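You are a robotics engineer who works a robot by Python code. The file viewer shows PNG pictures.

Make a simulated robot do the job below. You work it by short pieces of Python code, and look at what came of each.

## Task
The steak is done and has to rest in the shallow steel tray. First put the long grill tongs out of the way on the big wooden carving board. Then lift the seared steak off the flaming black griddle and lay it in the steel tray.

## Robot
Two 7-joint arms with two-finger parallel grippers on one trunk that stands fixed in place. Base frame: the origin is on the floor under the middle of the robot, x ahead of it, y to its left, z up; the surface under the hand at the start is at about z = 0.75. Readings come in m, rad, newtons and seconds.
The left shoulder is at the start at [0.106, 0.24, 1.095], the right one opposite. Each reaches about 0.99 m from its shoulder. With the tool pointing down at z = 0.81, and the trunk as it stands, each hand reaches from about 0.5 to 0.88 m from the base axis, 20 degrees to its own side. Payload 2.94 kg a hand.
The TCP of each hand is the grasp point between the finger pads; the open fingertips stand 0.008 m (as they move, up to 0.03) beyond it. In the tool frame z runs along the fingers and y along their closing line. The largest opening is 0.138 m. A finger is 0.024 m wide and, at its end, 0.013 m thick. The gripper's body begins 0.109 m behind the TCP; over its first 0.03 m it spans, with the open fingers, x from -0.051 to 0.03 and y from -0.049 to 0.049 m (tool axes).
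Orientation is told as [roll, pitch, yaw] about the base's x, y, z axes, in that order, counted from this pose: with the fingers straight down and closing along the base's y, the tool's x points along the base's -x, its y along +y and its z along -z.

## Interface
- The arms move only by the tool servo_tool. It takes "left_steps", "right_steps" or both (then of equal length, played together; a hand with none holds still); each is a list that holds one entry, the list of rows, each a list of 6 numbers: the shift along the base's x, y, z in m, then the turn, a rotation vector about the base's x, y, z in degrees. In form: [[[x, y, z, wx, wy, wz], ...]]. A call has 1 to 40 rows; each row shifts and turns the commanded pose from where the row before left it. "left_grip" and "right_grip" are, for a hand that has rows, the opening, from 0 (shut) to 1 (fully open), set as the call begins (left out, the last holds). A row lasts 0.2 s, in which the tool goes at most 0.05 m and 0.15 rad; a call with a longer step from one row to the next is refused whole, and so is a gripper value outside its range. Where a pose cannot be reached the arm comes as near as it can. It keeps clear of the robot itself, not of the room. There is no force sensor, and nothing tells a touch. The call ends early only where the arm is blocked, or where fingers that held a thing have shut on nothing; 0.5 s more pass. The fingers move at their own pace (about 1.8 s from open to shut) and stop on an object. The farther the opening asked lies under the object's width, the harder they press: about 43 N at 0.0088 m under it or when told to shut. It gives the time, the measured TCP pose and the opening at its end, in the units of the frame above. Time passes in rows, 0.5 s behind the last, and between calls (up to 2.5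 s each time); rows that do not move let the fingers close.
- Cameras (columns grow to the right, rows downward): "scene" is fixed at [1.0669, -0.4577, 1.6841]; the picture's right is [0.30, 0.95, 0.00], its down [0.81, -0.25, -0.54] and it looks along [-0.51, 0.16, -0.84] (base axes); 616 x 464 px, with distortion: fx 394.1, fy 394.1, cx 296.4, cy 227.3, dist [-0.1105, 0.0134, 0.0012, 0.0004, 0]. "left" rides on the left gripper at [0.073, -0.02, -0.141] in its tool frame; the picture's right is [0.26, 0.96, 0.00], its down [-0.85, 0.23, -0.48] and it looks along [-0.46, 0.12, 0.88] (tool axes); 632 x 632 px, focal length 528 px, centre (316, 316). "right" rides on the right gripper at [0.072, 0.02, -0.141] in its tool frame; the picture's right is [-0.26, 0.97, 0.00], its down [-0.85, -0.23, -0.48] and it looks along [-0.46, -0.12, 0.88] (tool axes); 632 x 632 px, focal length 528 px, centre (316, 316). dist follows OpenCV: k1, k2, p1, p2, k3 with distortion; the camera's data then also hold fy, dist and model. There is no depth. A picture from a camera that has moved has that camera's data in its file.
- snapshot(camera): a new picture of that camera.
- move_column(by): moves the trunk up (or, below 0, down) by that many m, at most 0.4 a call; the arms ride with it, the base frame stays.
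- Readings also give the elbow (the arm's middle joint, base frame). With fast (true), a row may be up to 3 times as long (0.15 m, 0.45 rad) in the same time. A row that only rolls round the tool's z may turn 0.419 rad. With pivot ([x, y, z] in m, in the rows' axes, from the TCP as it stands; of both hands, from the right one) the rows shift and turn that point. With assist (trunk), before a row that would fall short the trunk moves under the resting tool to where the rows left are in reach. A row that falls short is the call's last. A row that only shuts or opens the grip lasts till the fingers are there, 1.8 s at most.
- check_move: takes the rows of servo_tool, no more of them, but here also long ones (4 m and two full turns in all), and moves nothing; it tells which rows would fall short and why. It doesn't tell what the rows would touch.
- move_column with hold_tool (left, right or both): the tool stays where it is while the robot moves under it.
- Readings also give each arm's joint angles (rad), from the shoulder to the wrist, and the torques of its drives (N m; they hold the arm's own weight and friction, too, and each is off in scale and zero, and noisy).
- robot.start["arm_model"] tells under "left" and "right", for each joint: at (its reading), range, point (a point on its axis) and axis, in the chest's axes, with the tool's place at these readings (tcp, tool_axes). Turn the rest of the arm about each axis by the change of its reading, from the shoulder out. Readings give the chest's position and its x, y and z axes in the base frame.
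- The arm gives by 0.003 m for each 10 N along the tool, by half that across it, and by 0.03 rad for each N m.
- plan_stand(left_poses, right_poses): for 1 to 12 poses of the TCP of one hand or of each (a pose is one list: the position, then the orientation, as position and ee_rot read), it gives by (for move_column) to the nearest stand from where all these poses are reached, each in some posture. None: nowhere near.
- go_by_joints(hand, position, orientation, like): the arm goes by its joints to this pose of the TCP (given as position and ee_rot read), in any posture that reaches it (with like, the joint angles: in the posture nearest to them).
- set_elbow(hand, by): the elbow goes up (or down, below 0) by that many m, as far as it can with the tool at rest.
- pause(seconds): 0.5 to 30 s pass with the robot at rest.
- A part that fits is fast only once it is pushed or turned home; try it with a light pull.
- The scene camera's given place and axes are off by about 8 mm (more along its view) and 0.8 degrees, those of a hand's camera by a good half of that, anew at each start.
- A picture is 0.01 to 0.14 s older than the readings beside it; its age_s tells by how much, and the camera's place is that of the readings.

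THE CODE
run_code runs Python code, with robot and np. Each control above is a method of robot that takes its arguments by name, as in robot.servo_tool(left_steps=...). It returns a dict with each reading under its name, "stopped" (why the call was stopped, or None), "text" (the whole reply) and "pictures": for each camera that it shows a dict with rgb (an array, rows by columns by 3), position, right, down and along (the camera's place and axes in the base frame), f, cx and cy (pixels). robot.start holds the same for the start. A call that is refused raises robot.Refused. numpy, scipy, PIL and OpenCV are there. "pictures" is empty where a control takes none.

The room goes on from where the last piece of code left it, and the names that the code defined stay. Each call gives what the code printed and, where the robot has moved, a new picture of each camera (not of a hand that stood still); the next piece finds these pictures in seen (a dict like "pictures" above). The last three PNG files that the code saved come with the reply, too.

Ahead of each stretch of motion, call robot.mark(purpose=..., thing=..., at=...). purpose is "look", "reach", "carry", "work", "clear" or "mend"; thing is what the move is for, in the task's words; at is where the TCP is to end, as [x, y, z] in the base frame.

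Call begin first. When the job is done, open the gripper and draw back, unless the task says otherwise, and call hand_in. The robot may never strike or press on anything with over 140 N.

Request:
begin()

```text
The code runs in /workdir/runs/start0.
time_s: 0.0
left_position: [0.428, -0.0646, 1.0512]
left_ee_rot: [-0.001, -0.001, 0.001]
left_finger_gap: 0.1382
left_joint angles: [1.908, 0.532, -0.944, 1.641, -1.318, 1.913, -1.543]
left_joint torques: [24.88, 8.89, 9.61, -3.16, 1.18, -0.03, 0.49]
left_elbow: [0.4732, 0.2543, 1.1858]
right_position: [0.4537, -0.5251, 1.0262]
right_ee_rot: [-0.001, 0.001, 0.0]
right_finger_gap: 0.1378
right_joint angles: [0.581, 2.171, -0.244, 1.967, 2.175, -1.531, 0.361]
right_joint torques: [8.87, 22.06, 10.43, -3.99, -1.34, 0.13, 0.14]
right_elbow: [0.0974, -0.5568, 1.2774]
trunk travel left (down, up): [-0.245, 0.489]
chest position: [0.0622, 0.0004, 1.074]
chest axes: [[0.9853, 0.0001, -0.1706], [0.0, 1.0, 0.0004], [0.1706, -0.0004, 0.9853]]
at 0 s; pictures: scene, right, left
```

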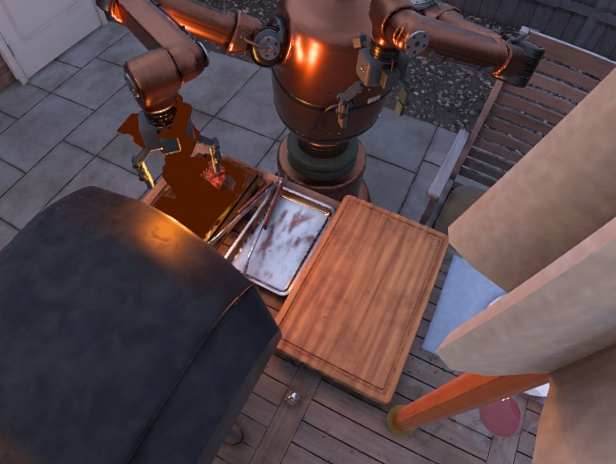

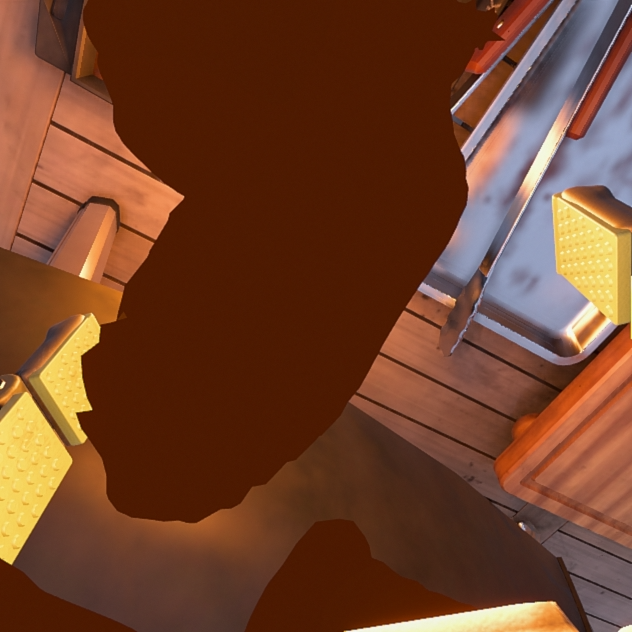

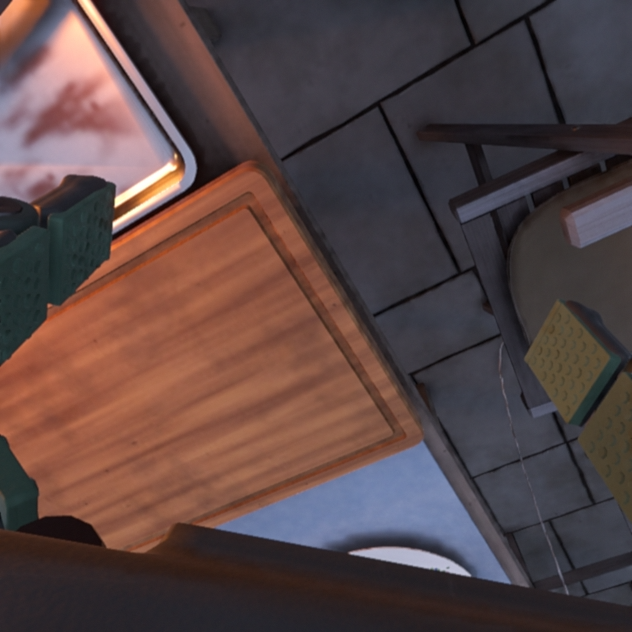

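```python
from PIL import Image
import cv2
P=robot.start['pictures']
for k,v in P.items():
    print(k,{a:(b if a!='rgb' else b.shape) for a,b in v.items()})
def crop(p,box,name,s=4):
    im=Image.fromarray(p['rgb']).crop(box)
    im=im.resize((im.width*s,im.height*s),Image.BICUBIC); im.save(name)
crop(P['scene'],(120,100,360,320),'a.png',5)
print(robot.start['arm_model'])
print(robot.start.keys())
```

```text
scene {'position': array([ 1.0669, -0.4577,  1.6841]), 'right': array([0.2967, 0.955 , 0.    ]), 'down': array([ 0.8059, -0.2504, -0.5366]), 'along': array([-0.5124,  0.1592, -0.8439]), 'f': 394.1, 'cx': 296.4, 'cy': 227.3, 'fy': 394.1, 'dist': array([-0.1105,  0.0134,  0.0012,  0.0004,  0.    ]), 'model': 'radial', 'age_s': 0.058, 'rgb': (464, 616, 3)}
right {'position': array([ 0.3796, -0.5051,  1.1682]), 'right': array([ 2.613e-01,  9.652e-01, -4.000e-04]), 'down': array([ 0.8484, -0.2294,  0.4771]), 'along': array([ 0.4604, -0.1251, -0.8788]), 'f': 528.1, 'cx': 316.0, 'cy': 316.0, 'age_s': 0.035, 'rgb': (632, 632, 3)}
left {'position': array([ 0.3531, -0.0839,  1.1918]), 'right': array([-0.2617,  0.9652,  0.001 ]), 'down': array([0.8487, 0.2296, 0.4766]), 'along': array([ 0.4598,  0.1255, -0.8791]), 'f': 528.1, 'cx': 316.0, 'cy': 316.0, 'age_s': 0.03, 'rgb': (632, 632, 3)}
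{'left': {'at': [1.90695, 0.53215, -0.94457, 1.64131, -1.31703, 1.91288, -1.54357], 'range': [[-1.15192, 2.96706], [-0.40143, 2.56563], [-2.56563, 2.56563], [0.03491, 2.51327], [-2.86234, 2.86234], [-2.00713, 2.00713], [-3.00197, 3.00197]], 'point': [[0.0196, 0.1753, 0.0], [0.0402, 0.2407, 0.0278], [0.1434, 0.2547, 0.0699], [0.3836, 0.2579, 0.1794], [0.4035, 0.1557, 0.2282], [0.3197, -0.0638, 0.294], [0.3291, -0.0639, 0.2398]], 'axis': [[0.0, -0.9554, -0.2952], [-0.3302, -0.2786, 0.9019], [-0.9186, -0.125, -0.375], [0.3949, -0.3323, -0.8565], [0.0822, 0.9413, -0.3273], [0.9849, -0.0264, 0.1712], [-0.1712, 0.0012, 0.9852]], 'slides': [False, False, False, False, False, False, False], 'tcp': [0.3637, -0.0641, 0.0408], 'tool_axes': [[-0.9852, -0.0008, -0.1712], [-0.0006, 1.0, -0.0013], [0.1712, -0.0012, -0.9852]]}, 'right': {'at': [0.58172, 2.17136, -0.24365, 1.96699, 2.17398, -1.531, 0.36163], 'range': [[-1.15192, 2.96706], [-0.40143, 2.56563], [-2.56563, 2.56563], [0.03491, 2.51327], [-2.86234, 2.86234], [-2.00713, 2.00713], [-3.00197, 3.00197]], 'point': [[0.0196, -0.1745, 0.0002], [0.0316, -0.2474, 0.0036], [0.0133, -0.3417, 0.0619], [0.0003, -0.5606, 0.2089], [0.1096, -0.5456, 0.2415], [0.3504, -0.5237, 0.2737], [0.3598, -0.5237, 0.2195]], 'axis': [[-0.0002, -0.9552, 0.2959], [-0.8353, -0.1625, -0.5252], [-0.1629, -0.8392, 0.5188], [-0.3081, 0.5428, 0.7813], [0.9276, 0.3539, 0.1199], [0.3489, -0.9352, 0.0612], [0.1706, -0.0009, -0.9853]], 'slides': [False, False, False, False, False, False, False], 'tcp': [0.3943, -0.5239, 0.0205], 'tool_axes': [[-0.9853, -0.0005, -0.1706], [-0.0004, 1.0, -0.0009], [0.1706, -0.0009, -0.9853]]}}
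dict_keys(['stopped', 'text', 'time_s', 'left_position', 'left_ee_rot', 'left_finger_gap', 'left_joint angles', 'left_joint torques', 'left_elbow', 'right_position', 'right_ee_rot', 'right_finger_gap', 'right_joint angles', 'right_joint torques', 'right_elbow', 'trunk travel left (down, up)', 'chest position', 'chest axes', 'pictures', 'arm_model'])
at 0 s; pictures: a.png
```

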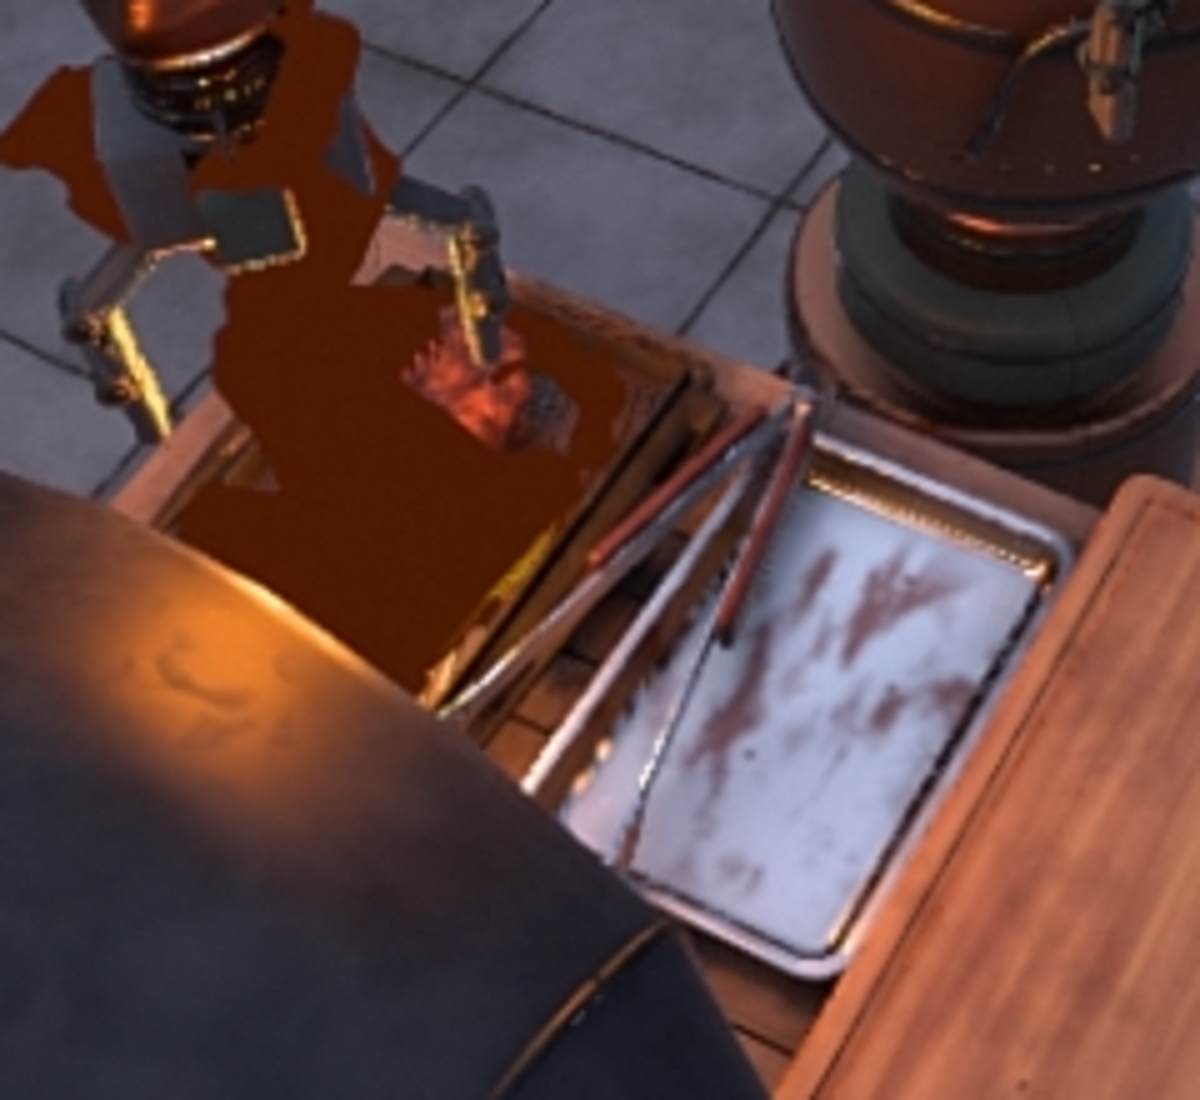

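```python
def ray(p,u,v):
    if 'dist' in p:
        K=np.array([[p['f'],0,p['cx']],[0,p['fy'],p['cy']],[0,0,1]])
        x,y=cv2.undistortPoints(np.array([[[u,v]]],float),K,np.array(p['dist'],float))[0,0]
    else:
        x,y=(u-p['cx'])/p['f'],(v-p['cy'])/p['f']
    d=p['along']+x*p['right']+y*p['down']
    return np.array(p['position']),d/np.linalg.norm(d)
def onz(p,u,v,z):
    o,d=ray(p,u,v); return o+d*(z-o[2])/d[2]
def proj(p,X):
    d=np.array(X,float)-p['position']
    x,y,z=d@p['right'],d@p['down'],d@p['along']
    x/=z;y/=z
    if 'dist' in p:
        k1,k2,p1,p2,k3=p['dist'];r=x*x+y*y
        x,y=x*(1+k1*r+k2*r*r)+2*p1*x*y+p2*(r+2*x*x),y*(1+k1*r+k2*r*r)+p1*(r+2*y*y)+2*p2*x*y
    return np.array([p['cx']+p['f']*x,p['cy']+p['f']*y])
def tri(*obs):
    A=np.zeros((3,3));b=np.zeros(3);R=[]
    for p,u,v in obs:
        o,d=ray(p,u,v);M=np.eye(3)-np.outer(d,d);A+=M;b+=M@o;R.append((o,M))
    X=np.linalg.solve(A,b)
    return X.round(4),[round(float(np.linalg.norm(M@(X-o))),4) for o,M in R]
S=[];Rr=[]
for i in range(4):
    S.append(robot.snapshot(camera='scene')['pictures']['scene'])
    r=robot.snapshot(camera='right');Rr.append(r['pictures']['right']);print(r.get('time_s'))
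Image.fromarray(np.vstack([np.hstack([Rr[0]['rgb'],Rr[1]['rgb']]),np.hstack([Rr[2]['rgb'],Rr[3]['rgb']])])).save('a.png')
cs=[cv2.resize(s['rgb'][100:320,120:360],None,fx=3,fy=3,interpolation=cv2.INTER_CUBIC) for s in S]
Image.fromarray(np.vstack([np.hstack(cs[:2]),np.hstack(cs[2:])])).save('b.png')
crop(P['scene'],(0,0,616,464),'c.png',2)
```

```text
None
None
None
None
at 0 s; pictures: a.png, b.png, c.png
```

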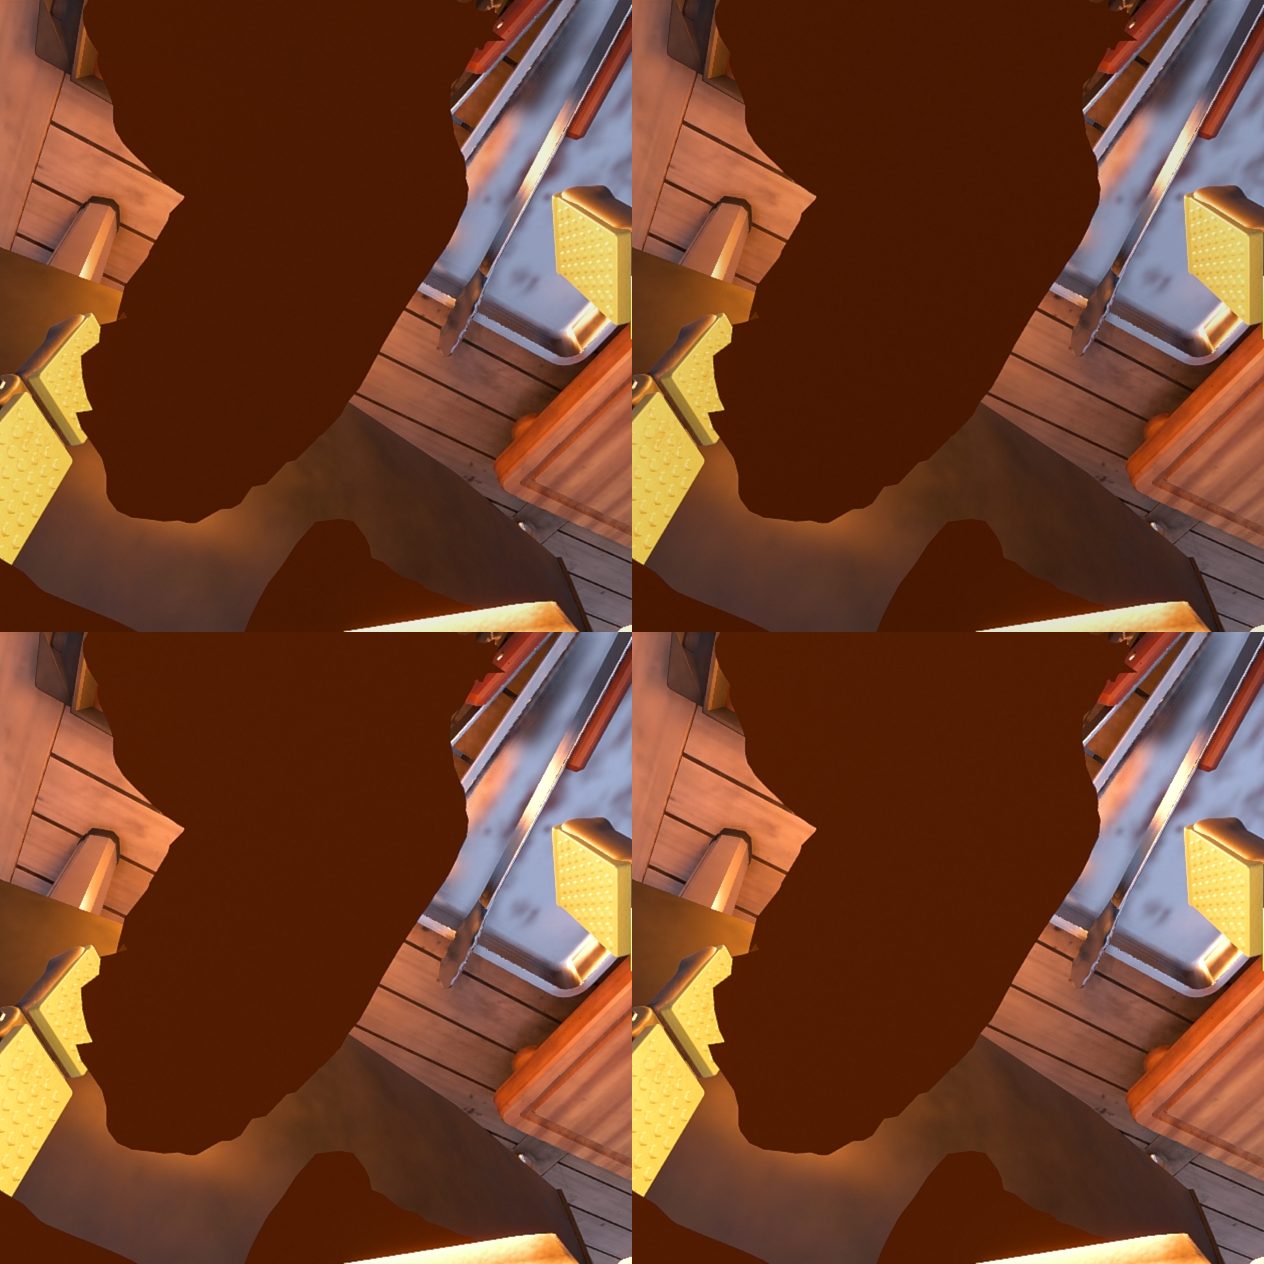

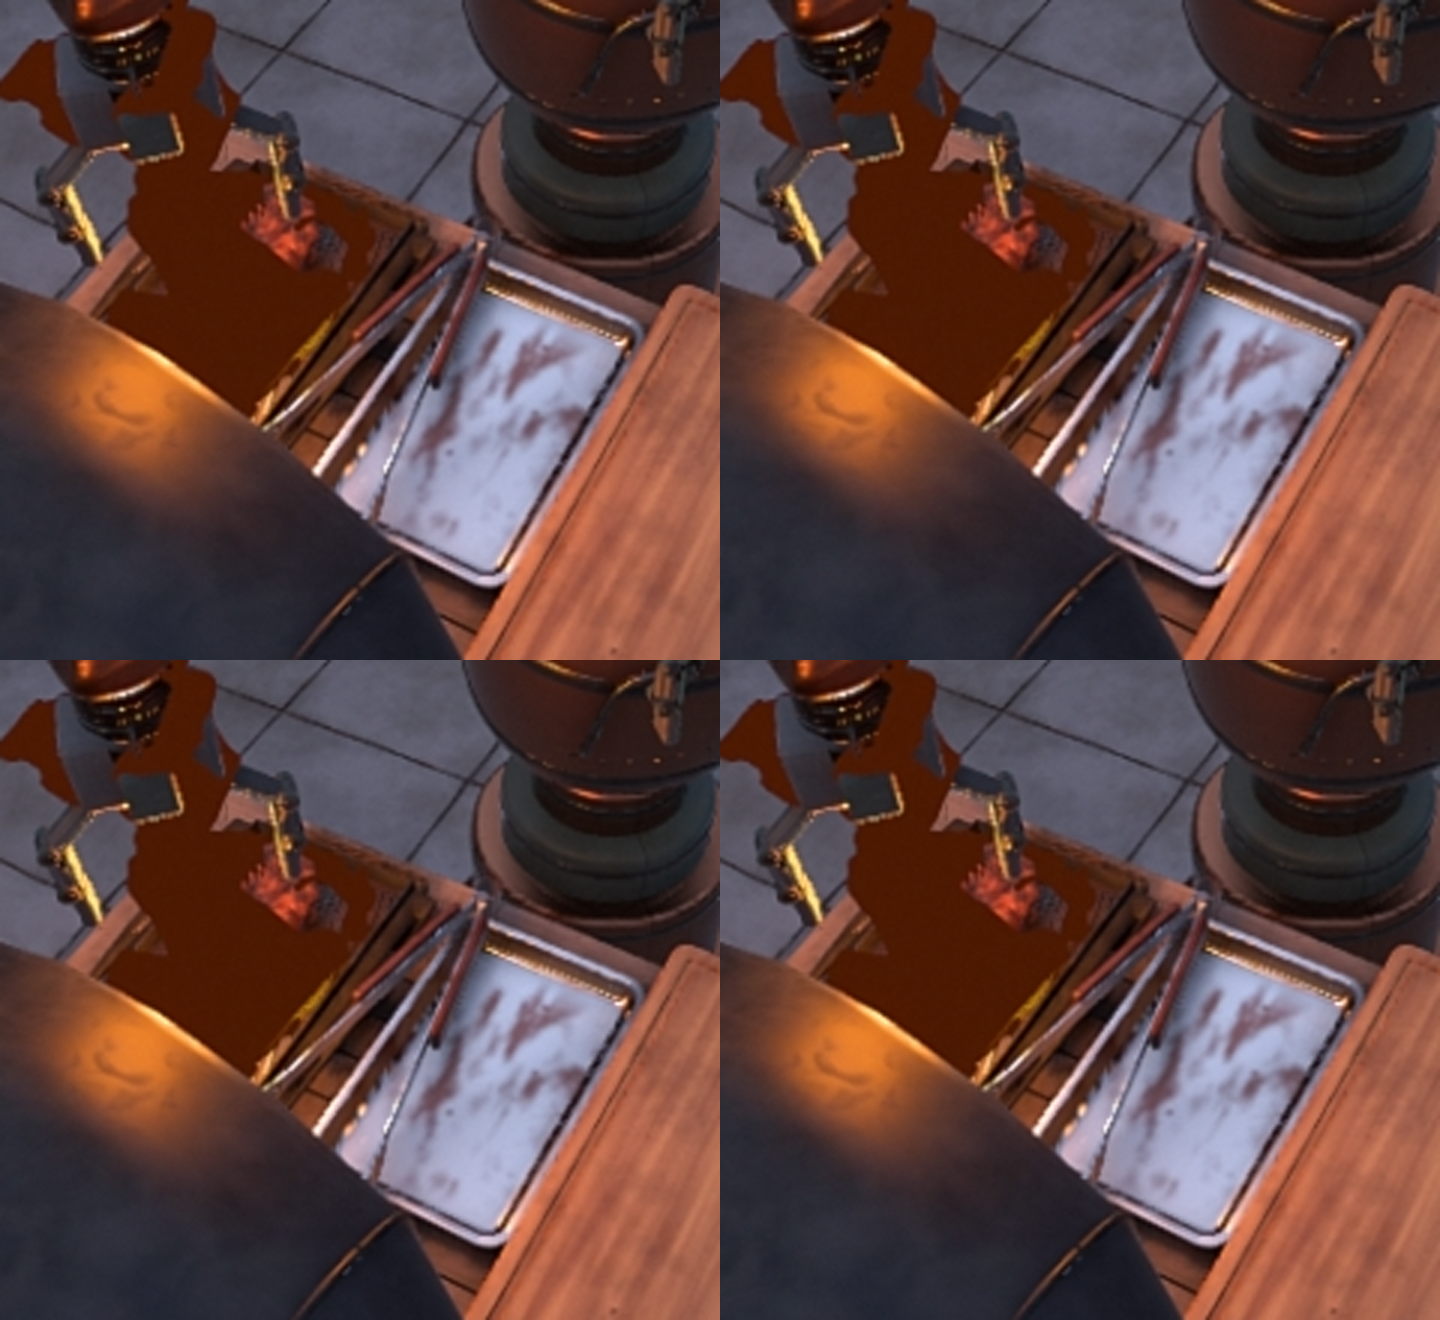

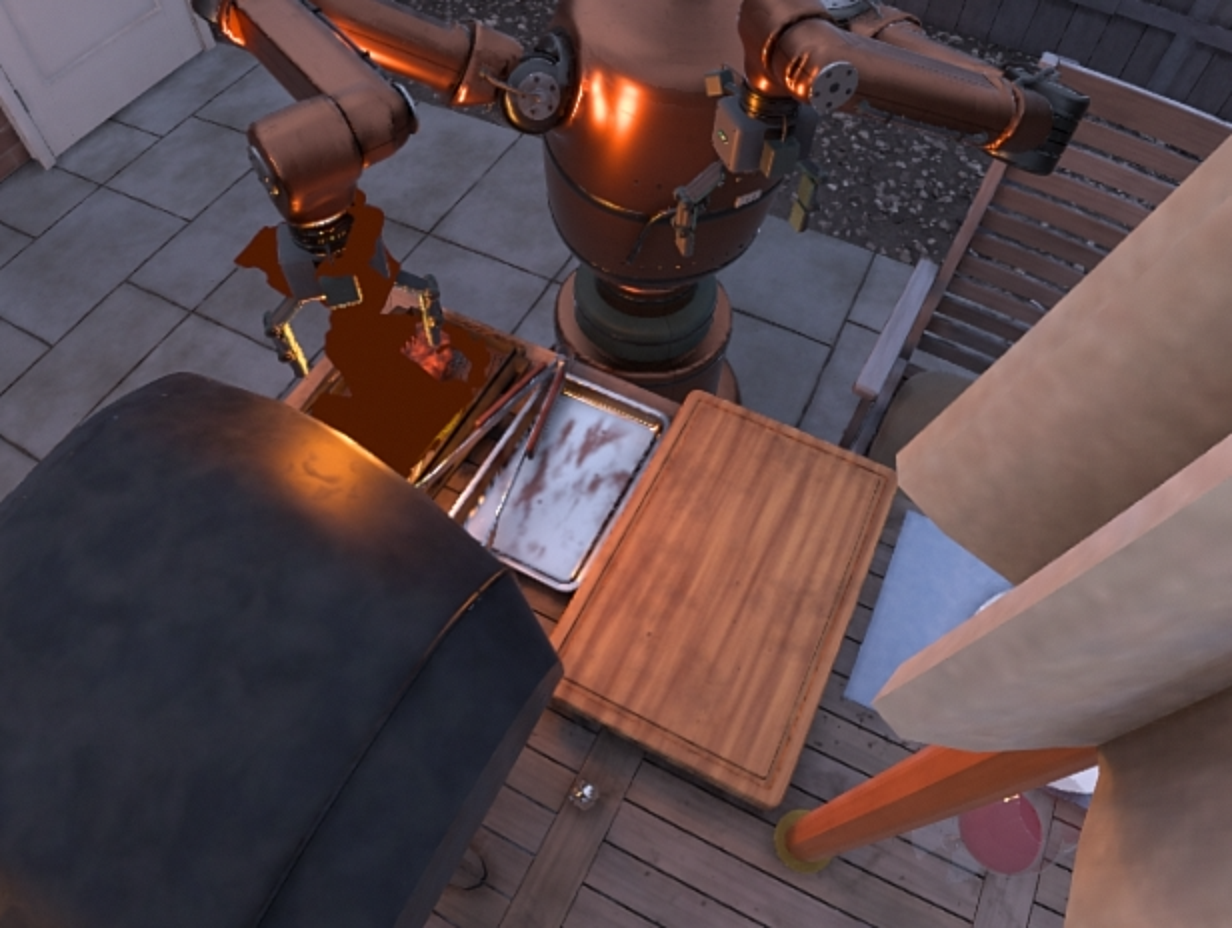

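```python
s,r,l=P['scene'],P['right'],P['left']
print('handle end',tri((s,264.8,227.4),(r,577,137)))
print('tray far-left',tri((s,285,295),(r,572,362)))
print('tray near-left',tri((s,334,209),(l,193,175)))
print('board near-right',tri((s,347,196),(l,253,163)))
print('board near-left',tri((s,448,236),(l,422,438)))
print('bolt',tri((s,292,397),(r,523,527)))
crop(r,(400,0,632,400),'a.png',3)
avg=np.mean([x['rgb'].astype(float) for x in S+[s]],0)
im=cv2.resize(avg[150:290,185:325],None,fx=8,fy=8,interpolation=cv2.INTER_CUBIC)
Image.fromarray((255*(np.clip(im,0,255)/255)**0.7).astype(np.uint8)).save('b.png')
```

```text
handle end (array([ 0.4924, -0.3597,  0.7881]), [0.0112, 0.0112])
tray far-left (array([ 0.6922, -0.3626,  0.7732]), [0.0095, 0.0095])
tray near-left (array([ 0.4783, -0.1571,  0.7567]), [0.0043, 0.0043])
board near-right (array([ 0.4535, -0.11  ,  0.7695]), [0.0031, 0.0031])
board near-left (array([0.6685, 0.1046, 0.7853]), [0.0076, 0.0076])
bolt (array([ 0.9258, -0.416 ,  0.7517]), [0.0087, 0.0087])
at 0 s; pictures: a.png, b.png
```

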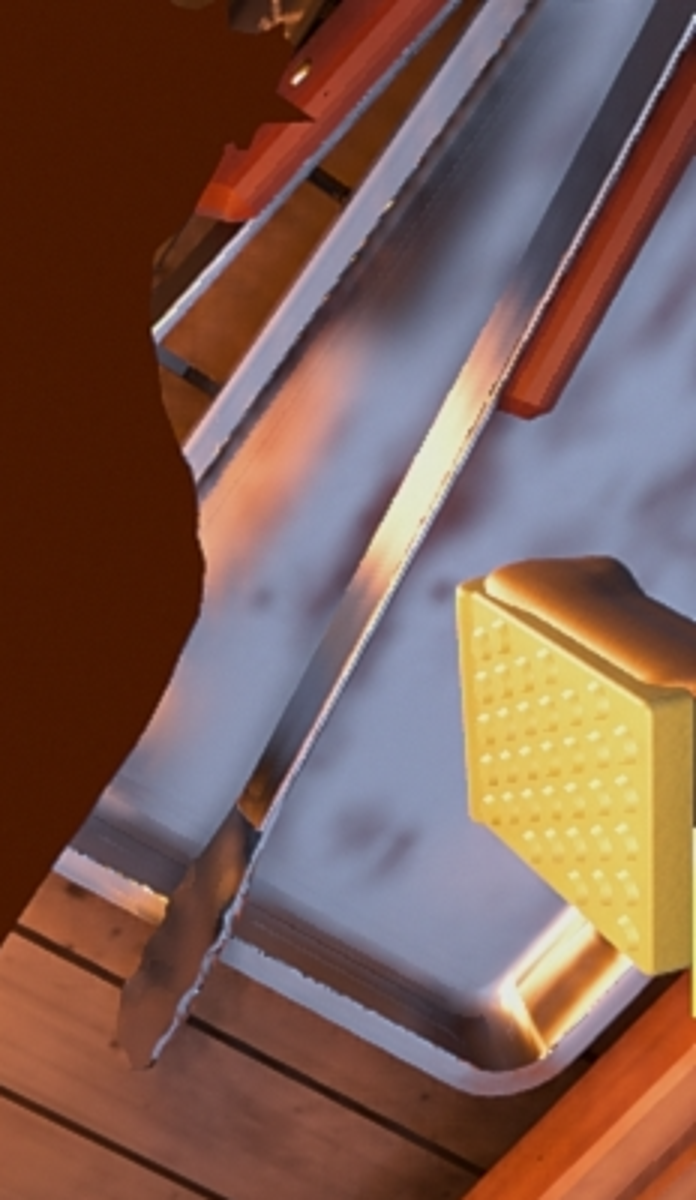

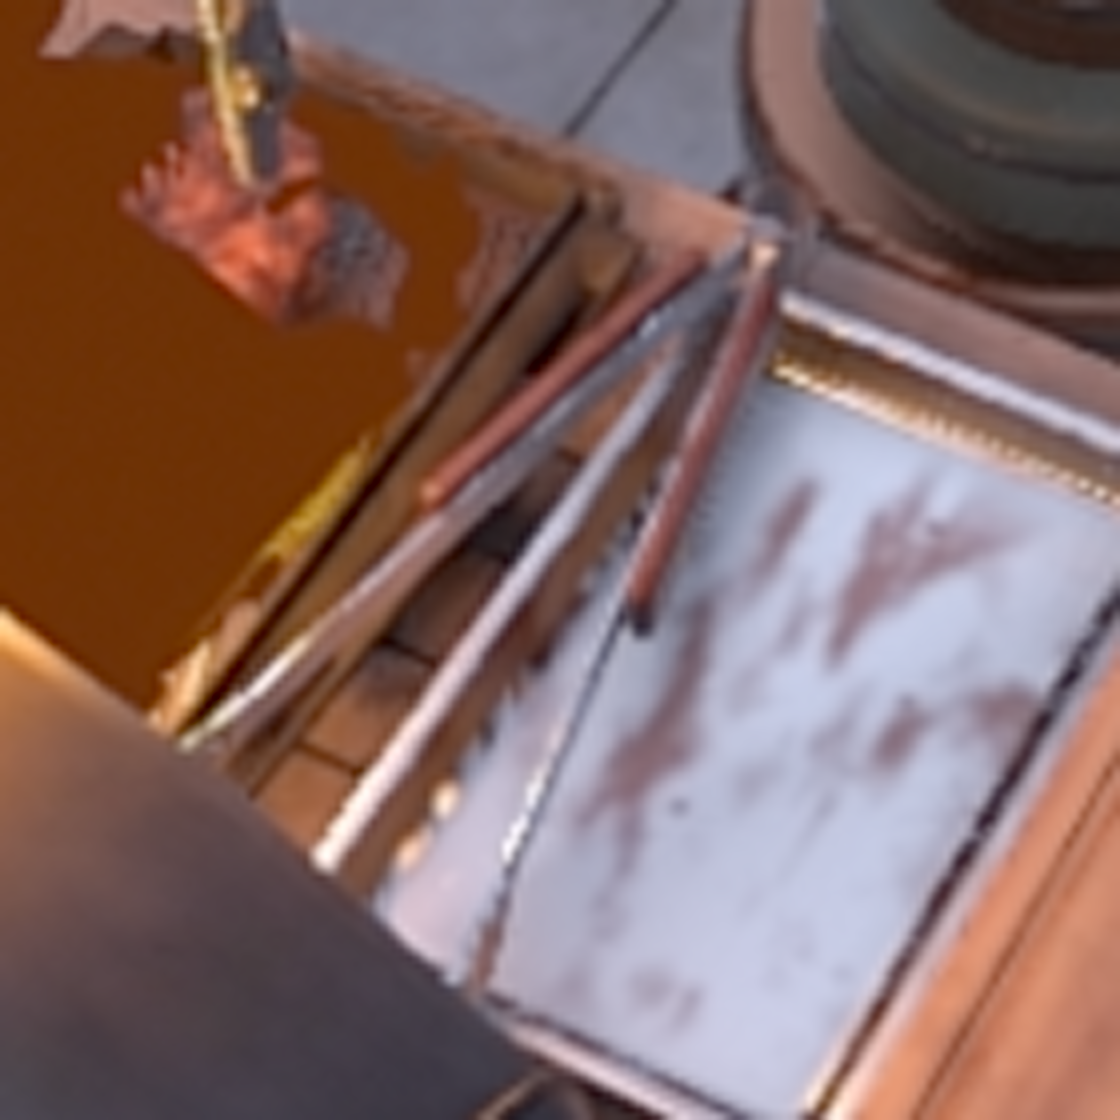

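```python
def projN(p,X):
    d=np.array(X,float)-p['position']
    x,y,z=d@p['right'],d@p['down'],d@p['along']
    z=np.where(z<1e-3,1e-3,z)
    x=x/z;y=y/z
    if 'dist' in p:
        k1,k2,p1,p2,k3=p['dist'];r=x*x+y*y
        x,y=x*(1+k1*r+k2*r*r)+2*p1*x*y+p2*(r+2*x*x),y*(1+k1*r+k2*r*r)+p1*(r+2*y*y)+2*p2*x*y
    return np.stack([p['cx']+p['f']*x,p['cy']+p['f']*y],-1)
def top(p,z,xr=(0.15,1.05),yr=(-0.75,0.2),ppm=1200,grid=0.1,gam=0.8):
    xs=np.arange(xr[1],xr[0],-1/ppm);ys=np.arange(yr[1],yr[0],-1/ppm)
    X,Y=np.meshgrid(xs,ys,indexing='ij')
    uv=projN(p,np.stack([X,Y,np.full_like(X,z)],-1)).astype(np.float32)
    im=cv2.remap(p['rgb'],uv[...,0],uv[...,1],cv2.INTER_CUBIC)
    im=(255*(im/255.)**gam).astype(np.uint8)
    ov=im.copy()
    for x in np.arange(np.ceil(xr[0]/grid)*grid,xr[1],grid):
        i=int(round((xr[1]-x)*ppm));cv2.line(ov,(0,i),(im.shape[1],i),(0,255,0),1);cv2.putText(im,f'{x:.2f}',(2,i-2),0,0.5,(255,255,0),1);cv2.putText(ov,f'{x:.2f}',(2,i-2),0,0.5,(255,255,0),1)
    for y in np.arange(np.ceil(yr[0]/grid)*grid,yr[1],grid):
        j=int(round((yr[1]-y)*ppm));cv2.line(ov,(j,0),(j,im.shape[0]),(0,255,0),1);cv2.putText(im,f'{y:.2f}',(j+2,14),0,0.5,(255,255,0),1);cv2.putText(ov,f'{y:.2f}',(j+2,14),0,0.5,(255,255,0),1)
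    return cv2.addWeighted(im,0.6,ov,0.4,0)
Image.fromarray(top(s,0.78)).save('a.png')
Image.fromarray(np.maximum(top(r,0.78),top(l,0.78))).save('b.png')
im=cv2.resize(s['rgb'],None,fx=4,fy=4,interpolation=cv2.INTER_CUBIC)
for h in ['left','right']:
    t=np.array(robot.start[h+'_position'])
    for sy in(-1,1):
        for sx in(-1,1):
            u=(proj(s,t+[sx*0.012,sy*0.069,-0.008])+0.5)*4
            cv2.circle(im,tuple(u.astype(int)),2,(0,255,0),-1)
Image.fromarray(im[200:850,400:1750]).save('c.png')
```

```text
at 0 s; pictures: a.png, b.png, c.png
```

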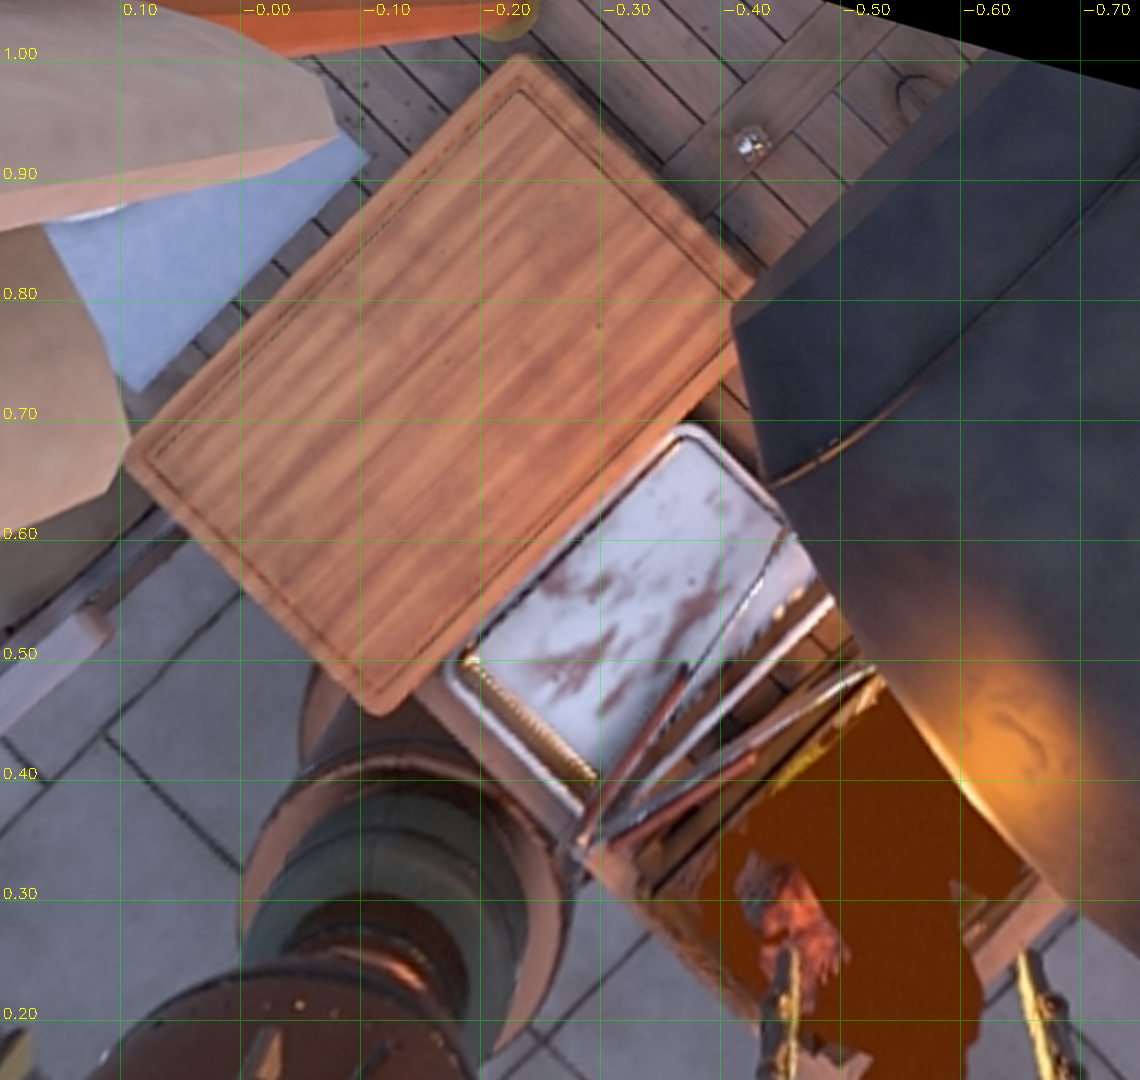

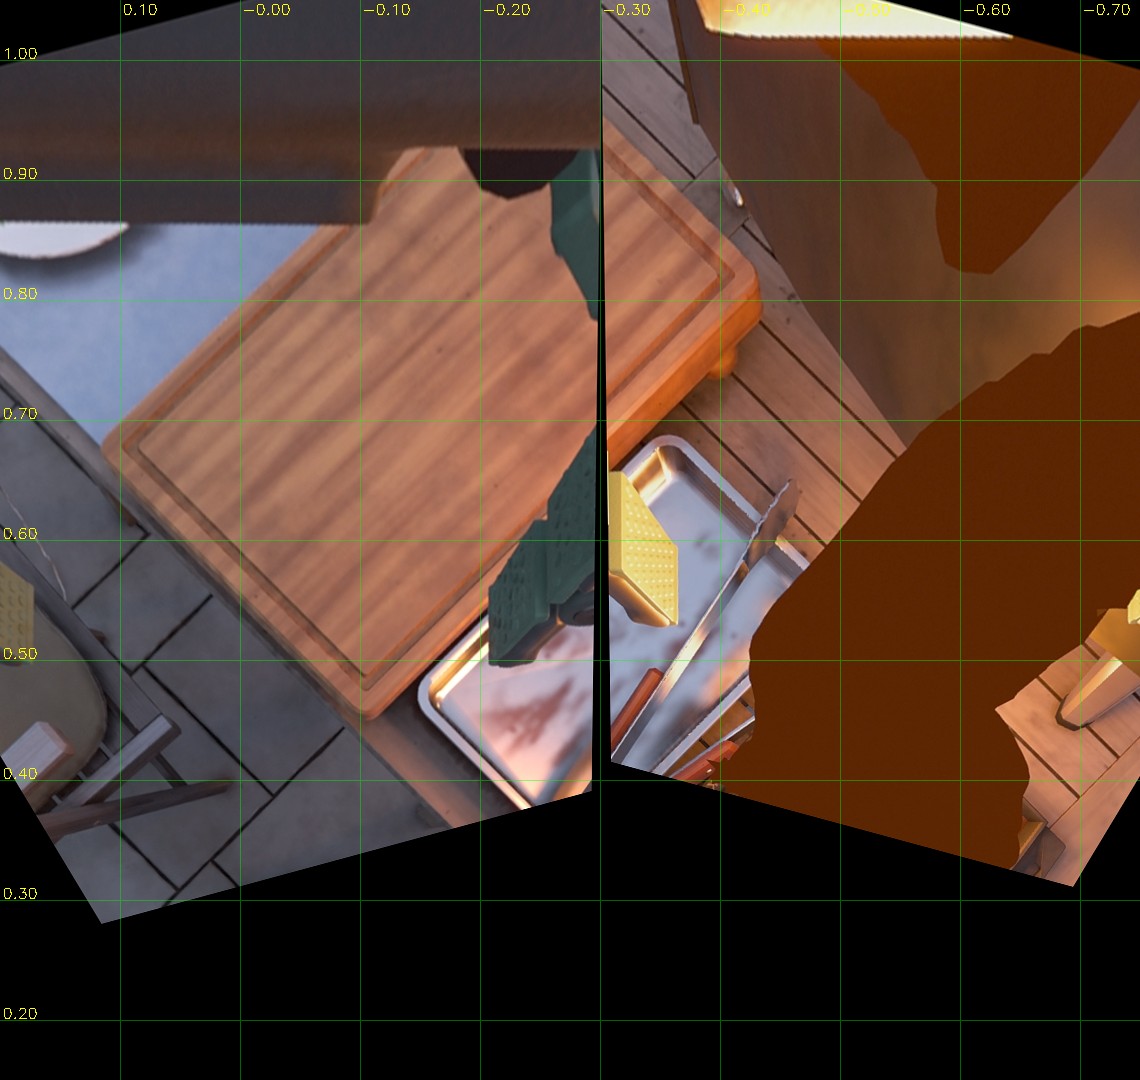

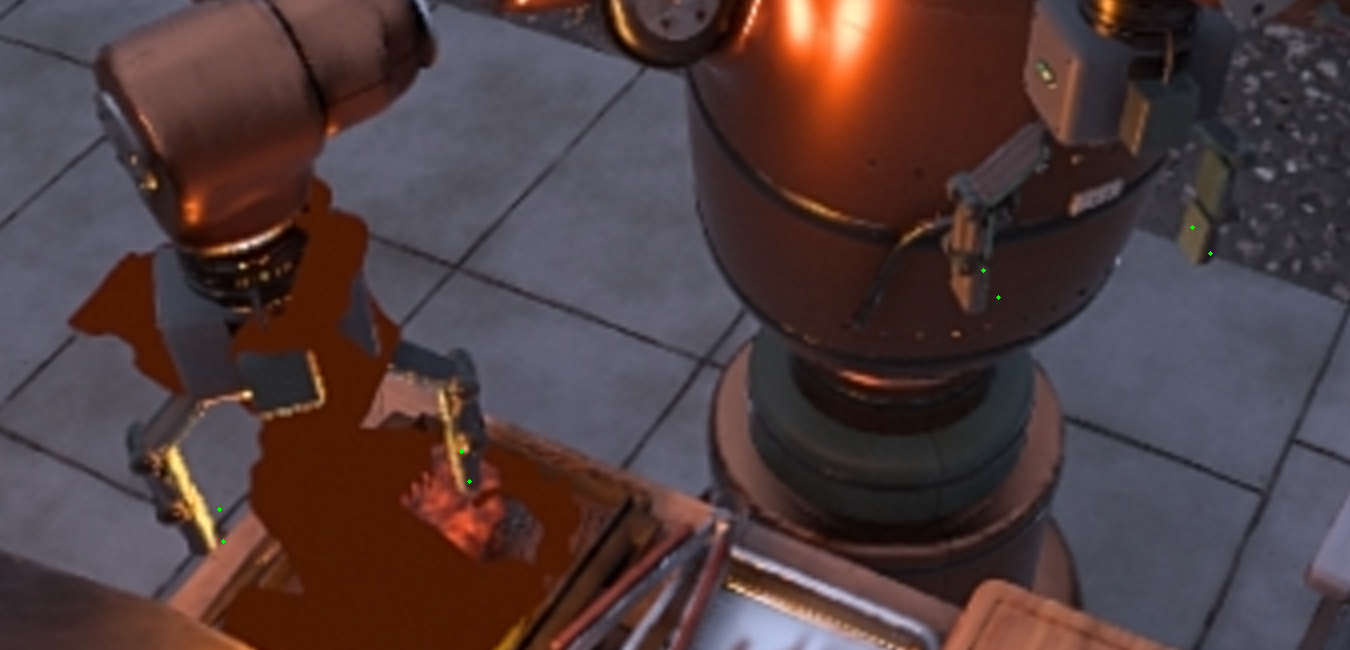

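```python
def zoom(p,box,sc,gam=0.8,step=10):
    x0,y0,x1,y1=box
    im=cv2.resize(np.ascontiguousarray(p['rgb'][y0:y1,x0:x1]),None,fx=sc,fy=sc,interpolation=cv2.INTER_CUBIC)
    im=(255*(im/255.)**gam).astype(np.uint8)
    for x in range((x0//step+1)*step,x1,step):
        j=int((x-x0+0.5)*sc);cv2.line(im,(j,0),(j,8),(0,255,0),1);cv2.putText(im,str(x),(j-12,20),0,0.4,(0,255,0),1)
        for y in range((y0//step+1)*step,y1,step):
            cv2.circle(im,(j,int((y-y0+0.5)*sc)),1,(0,255,0),-1)
    for y in range((y0//step+1)*step,y1,step):
        i=int((y-y0+0.5)*sc);cv2.line(im,(0,i),(8,i),(0,255,0),1);cv2.putText(im,str(y),(10,i+4),0,0.4,(0,255,0),1)
    return im
def sv(im,n): Image.fromarray(im).save(n)
s0=dict(s);s0['rgb']=avg.astype(np.uint8)
print(tri((s,253,286),(r,558,558)))
print(tri((s,281,333),(r,558,558)))
for z in (0.85,0.9,0.95,1.0,1.05,1.1):
    print(z,[onz(s,*q,z).round(3)[:2] for q in [(90,186),(190,230),(255,285),(281,333)]],[onz(r,*q,z).round(3)[:2] for q in [(0,248),(122,290),(350,403),(558,558)]])
print('leg',onz(r,103,205,0.75))
sv(zoom(s0,(260,180,460,420),5,step=20),'a.png')
sv(zoom(r,(0,0,632,632),2,0.6,50),'b.png')
sv(zoom(l,(0,0,632,632),2,0.7,50),'c.png')
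```

```text
(array([ 0.7214, -0.4375,  0.9354]), [0.0071, 0.0071])
(array([ 0.8148, -0.4116,  0.8716]), [0.0018, 0.0018])
0.85 [array([ 0.259, -0.809]), array([ 0.489, -0.559]), array([ 0.682, -0.438]), array([ 0.808, -0.412])] [array([ 0.446, -0.733]), array([ 0.493, -0.67 ]), array([ 0.625, -0.545]), array([ 0.846, -0.403])]
0.9 [array([ 0.307, -0.788]), array([ 0.523, -0.553]), array([ 0.705, -0.439]), array([ 0.824, -0.415])] [array([ 0.435, -0.697]), array([ 0.476, -0.644]), array([ 0.586, -0.539]), array([ 0.773, -0.419])]
0.95 [array([ 0.356, -0.767]), array([ 0.558, -0.547]), array([ 0.729, -0.44 ]), array([ 0.839, -0.418])] [array([ 0.425, -0.661]), array([ 0.458, -0.618]), array([ 0.548, -0.533]), array([ 0.7  , -0.435])]
1.0 [array([ 0.404, -0.746]), array([ 0.593, -0.54 ]), array([ 0.752, -0.442]), array([ 0.855, -0.42 ])] [array([ 0.414, -0.626]), array([ 0.44 , -0.592]), array([ 0.509, -0.526]), array([ 0.626, -0.451])]
1.05 [array([ 0.453, -0.725]), array([ 0.627, -0.534]), array([ 0.775, -0.443]), array([ 0.87 , -0.423])] [array([ 0.404, -0.59 ]), array([ 0.422, -0.566]), array([ 0.471, -0.52 ]), array([ 0.553, -0.467])]
1.1 [array([ 0.501, -0.704]), array([ 0.662, -0.528]), array([ 0.798, -0.444]), array([ 0.886, -0.426])] [array([ 0.394, -0.554]), array([ 0.404, -0.541]), array([ 0.432, -0.514]), array([ 0.48 , -0.483])]
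leg [ 0.45508135 -0.70425472  0.75      ]
at 0 s; pictures: a.png, b.png, c.png
```

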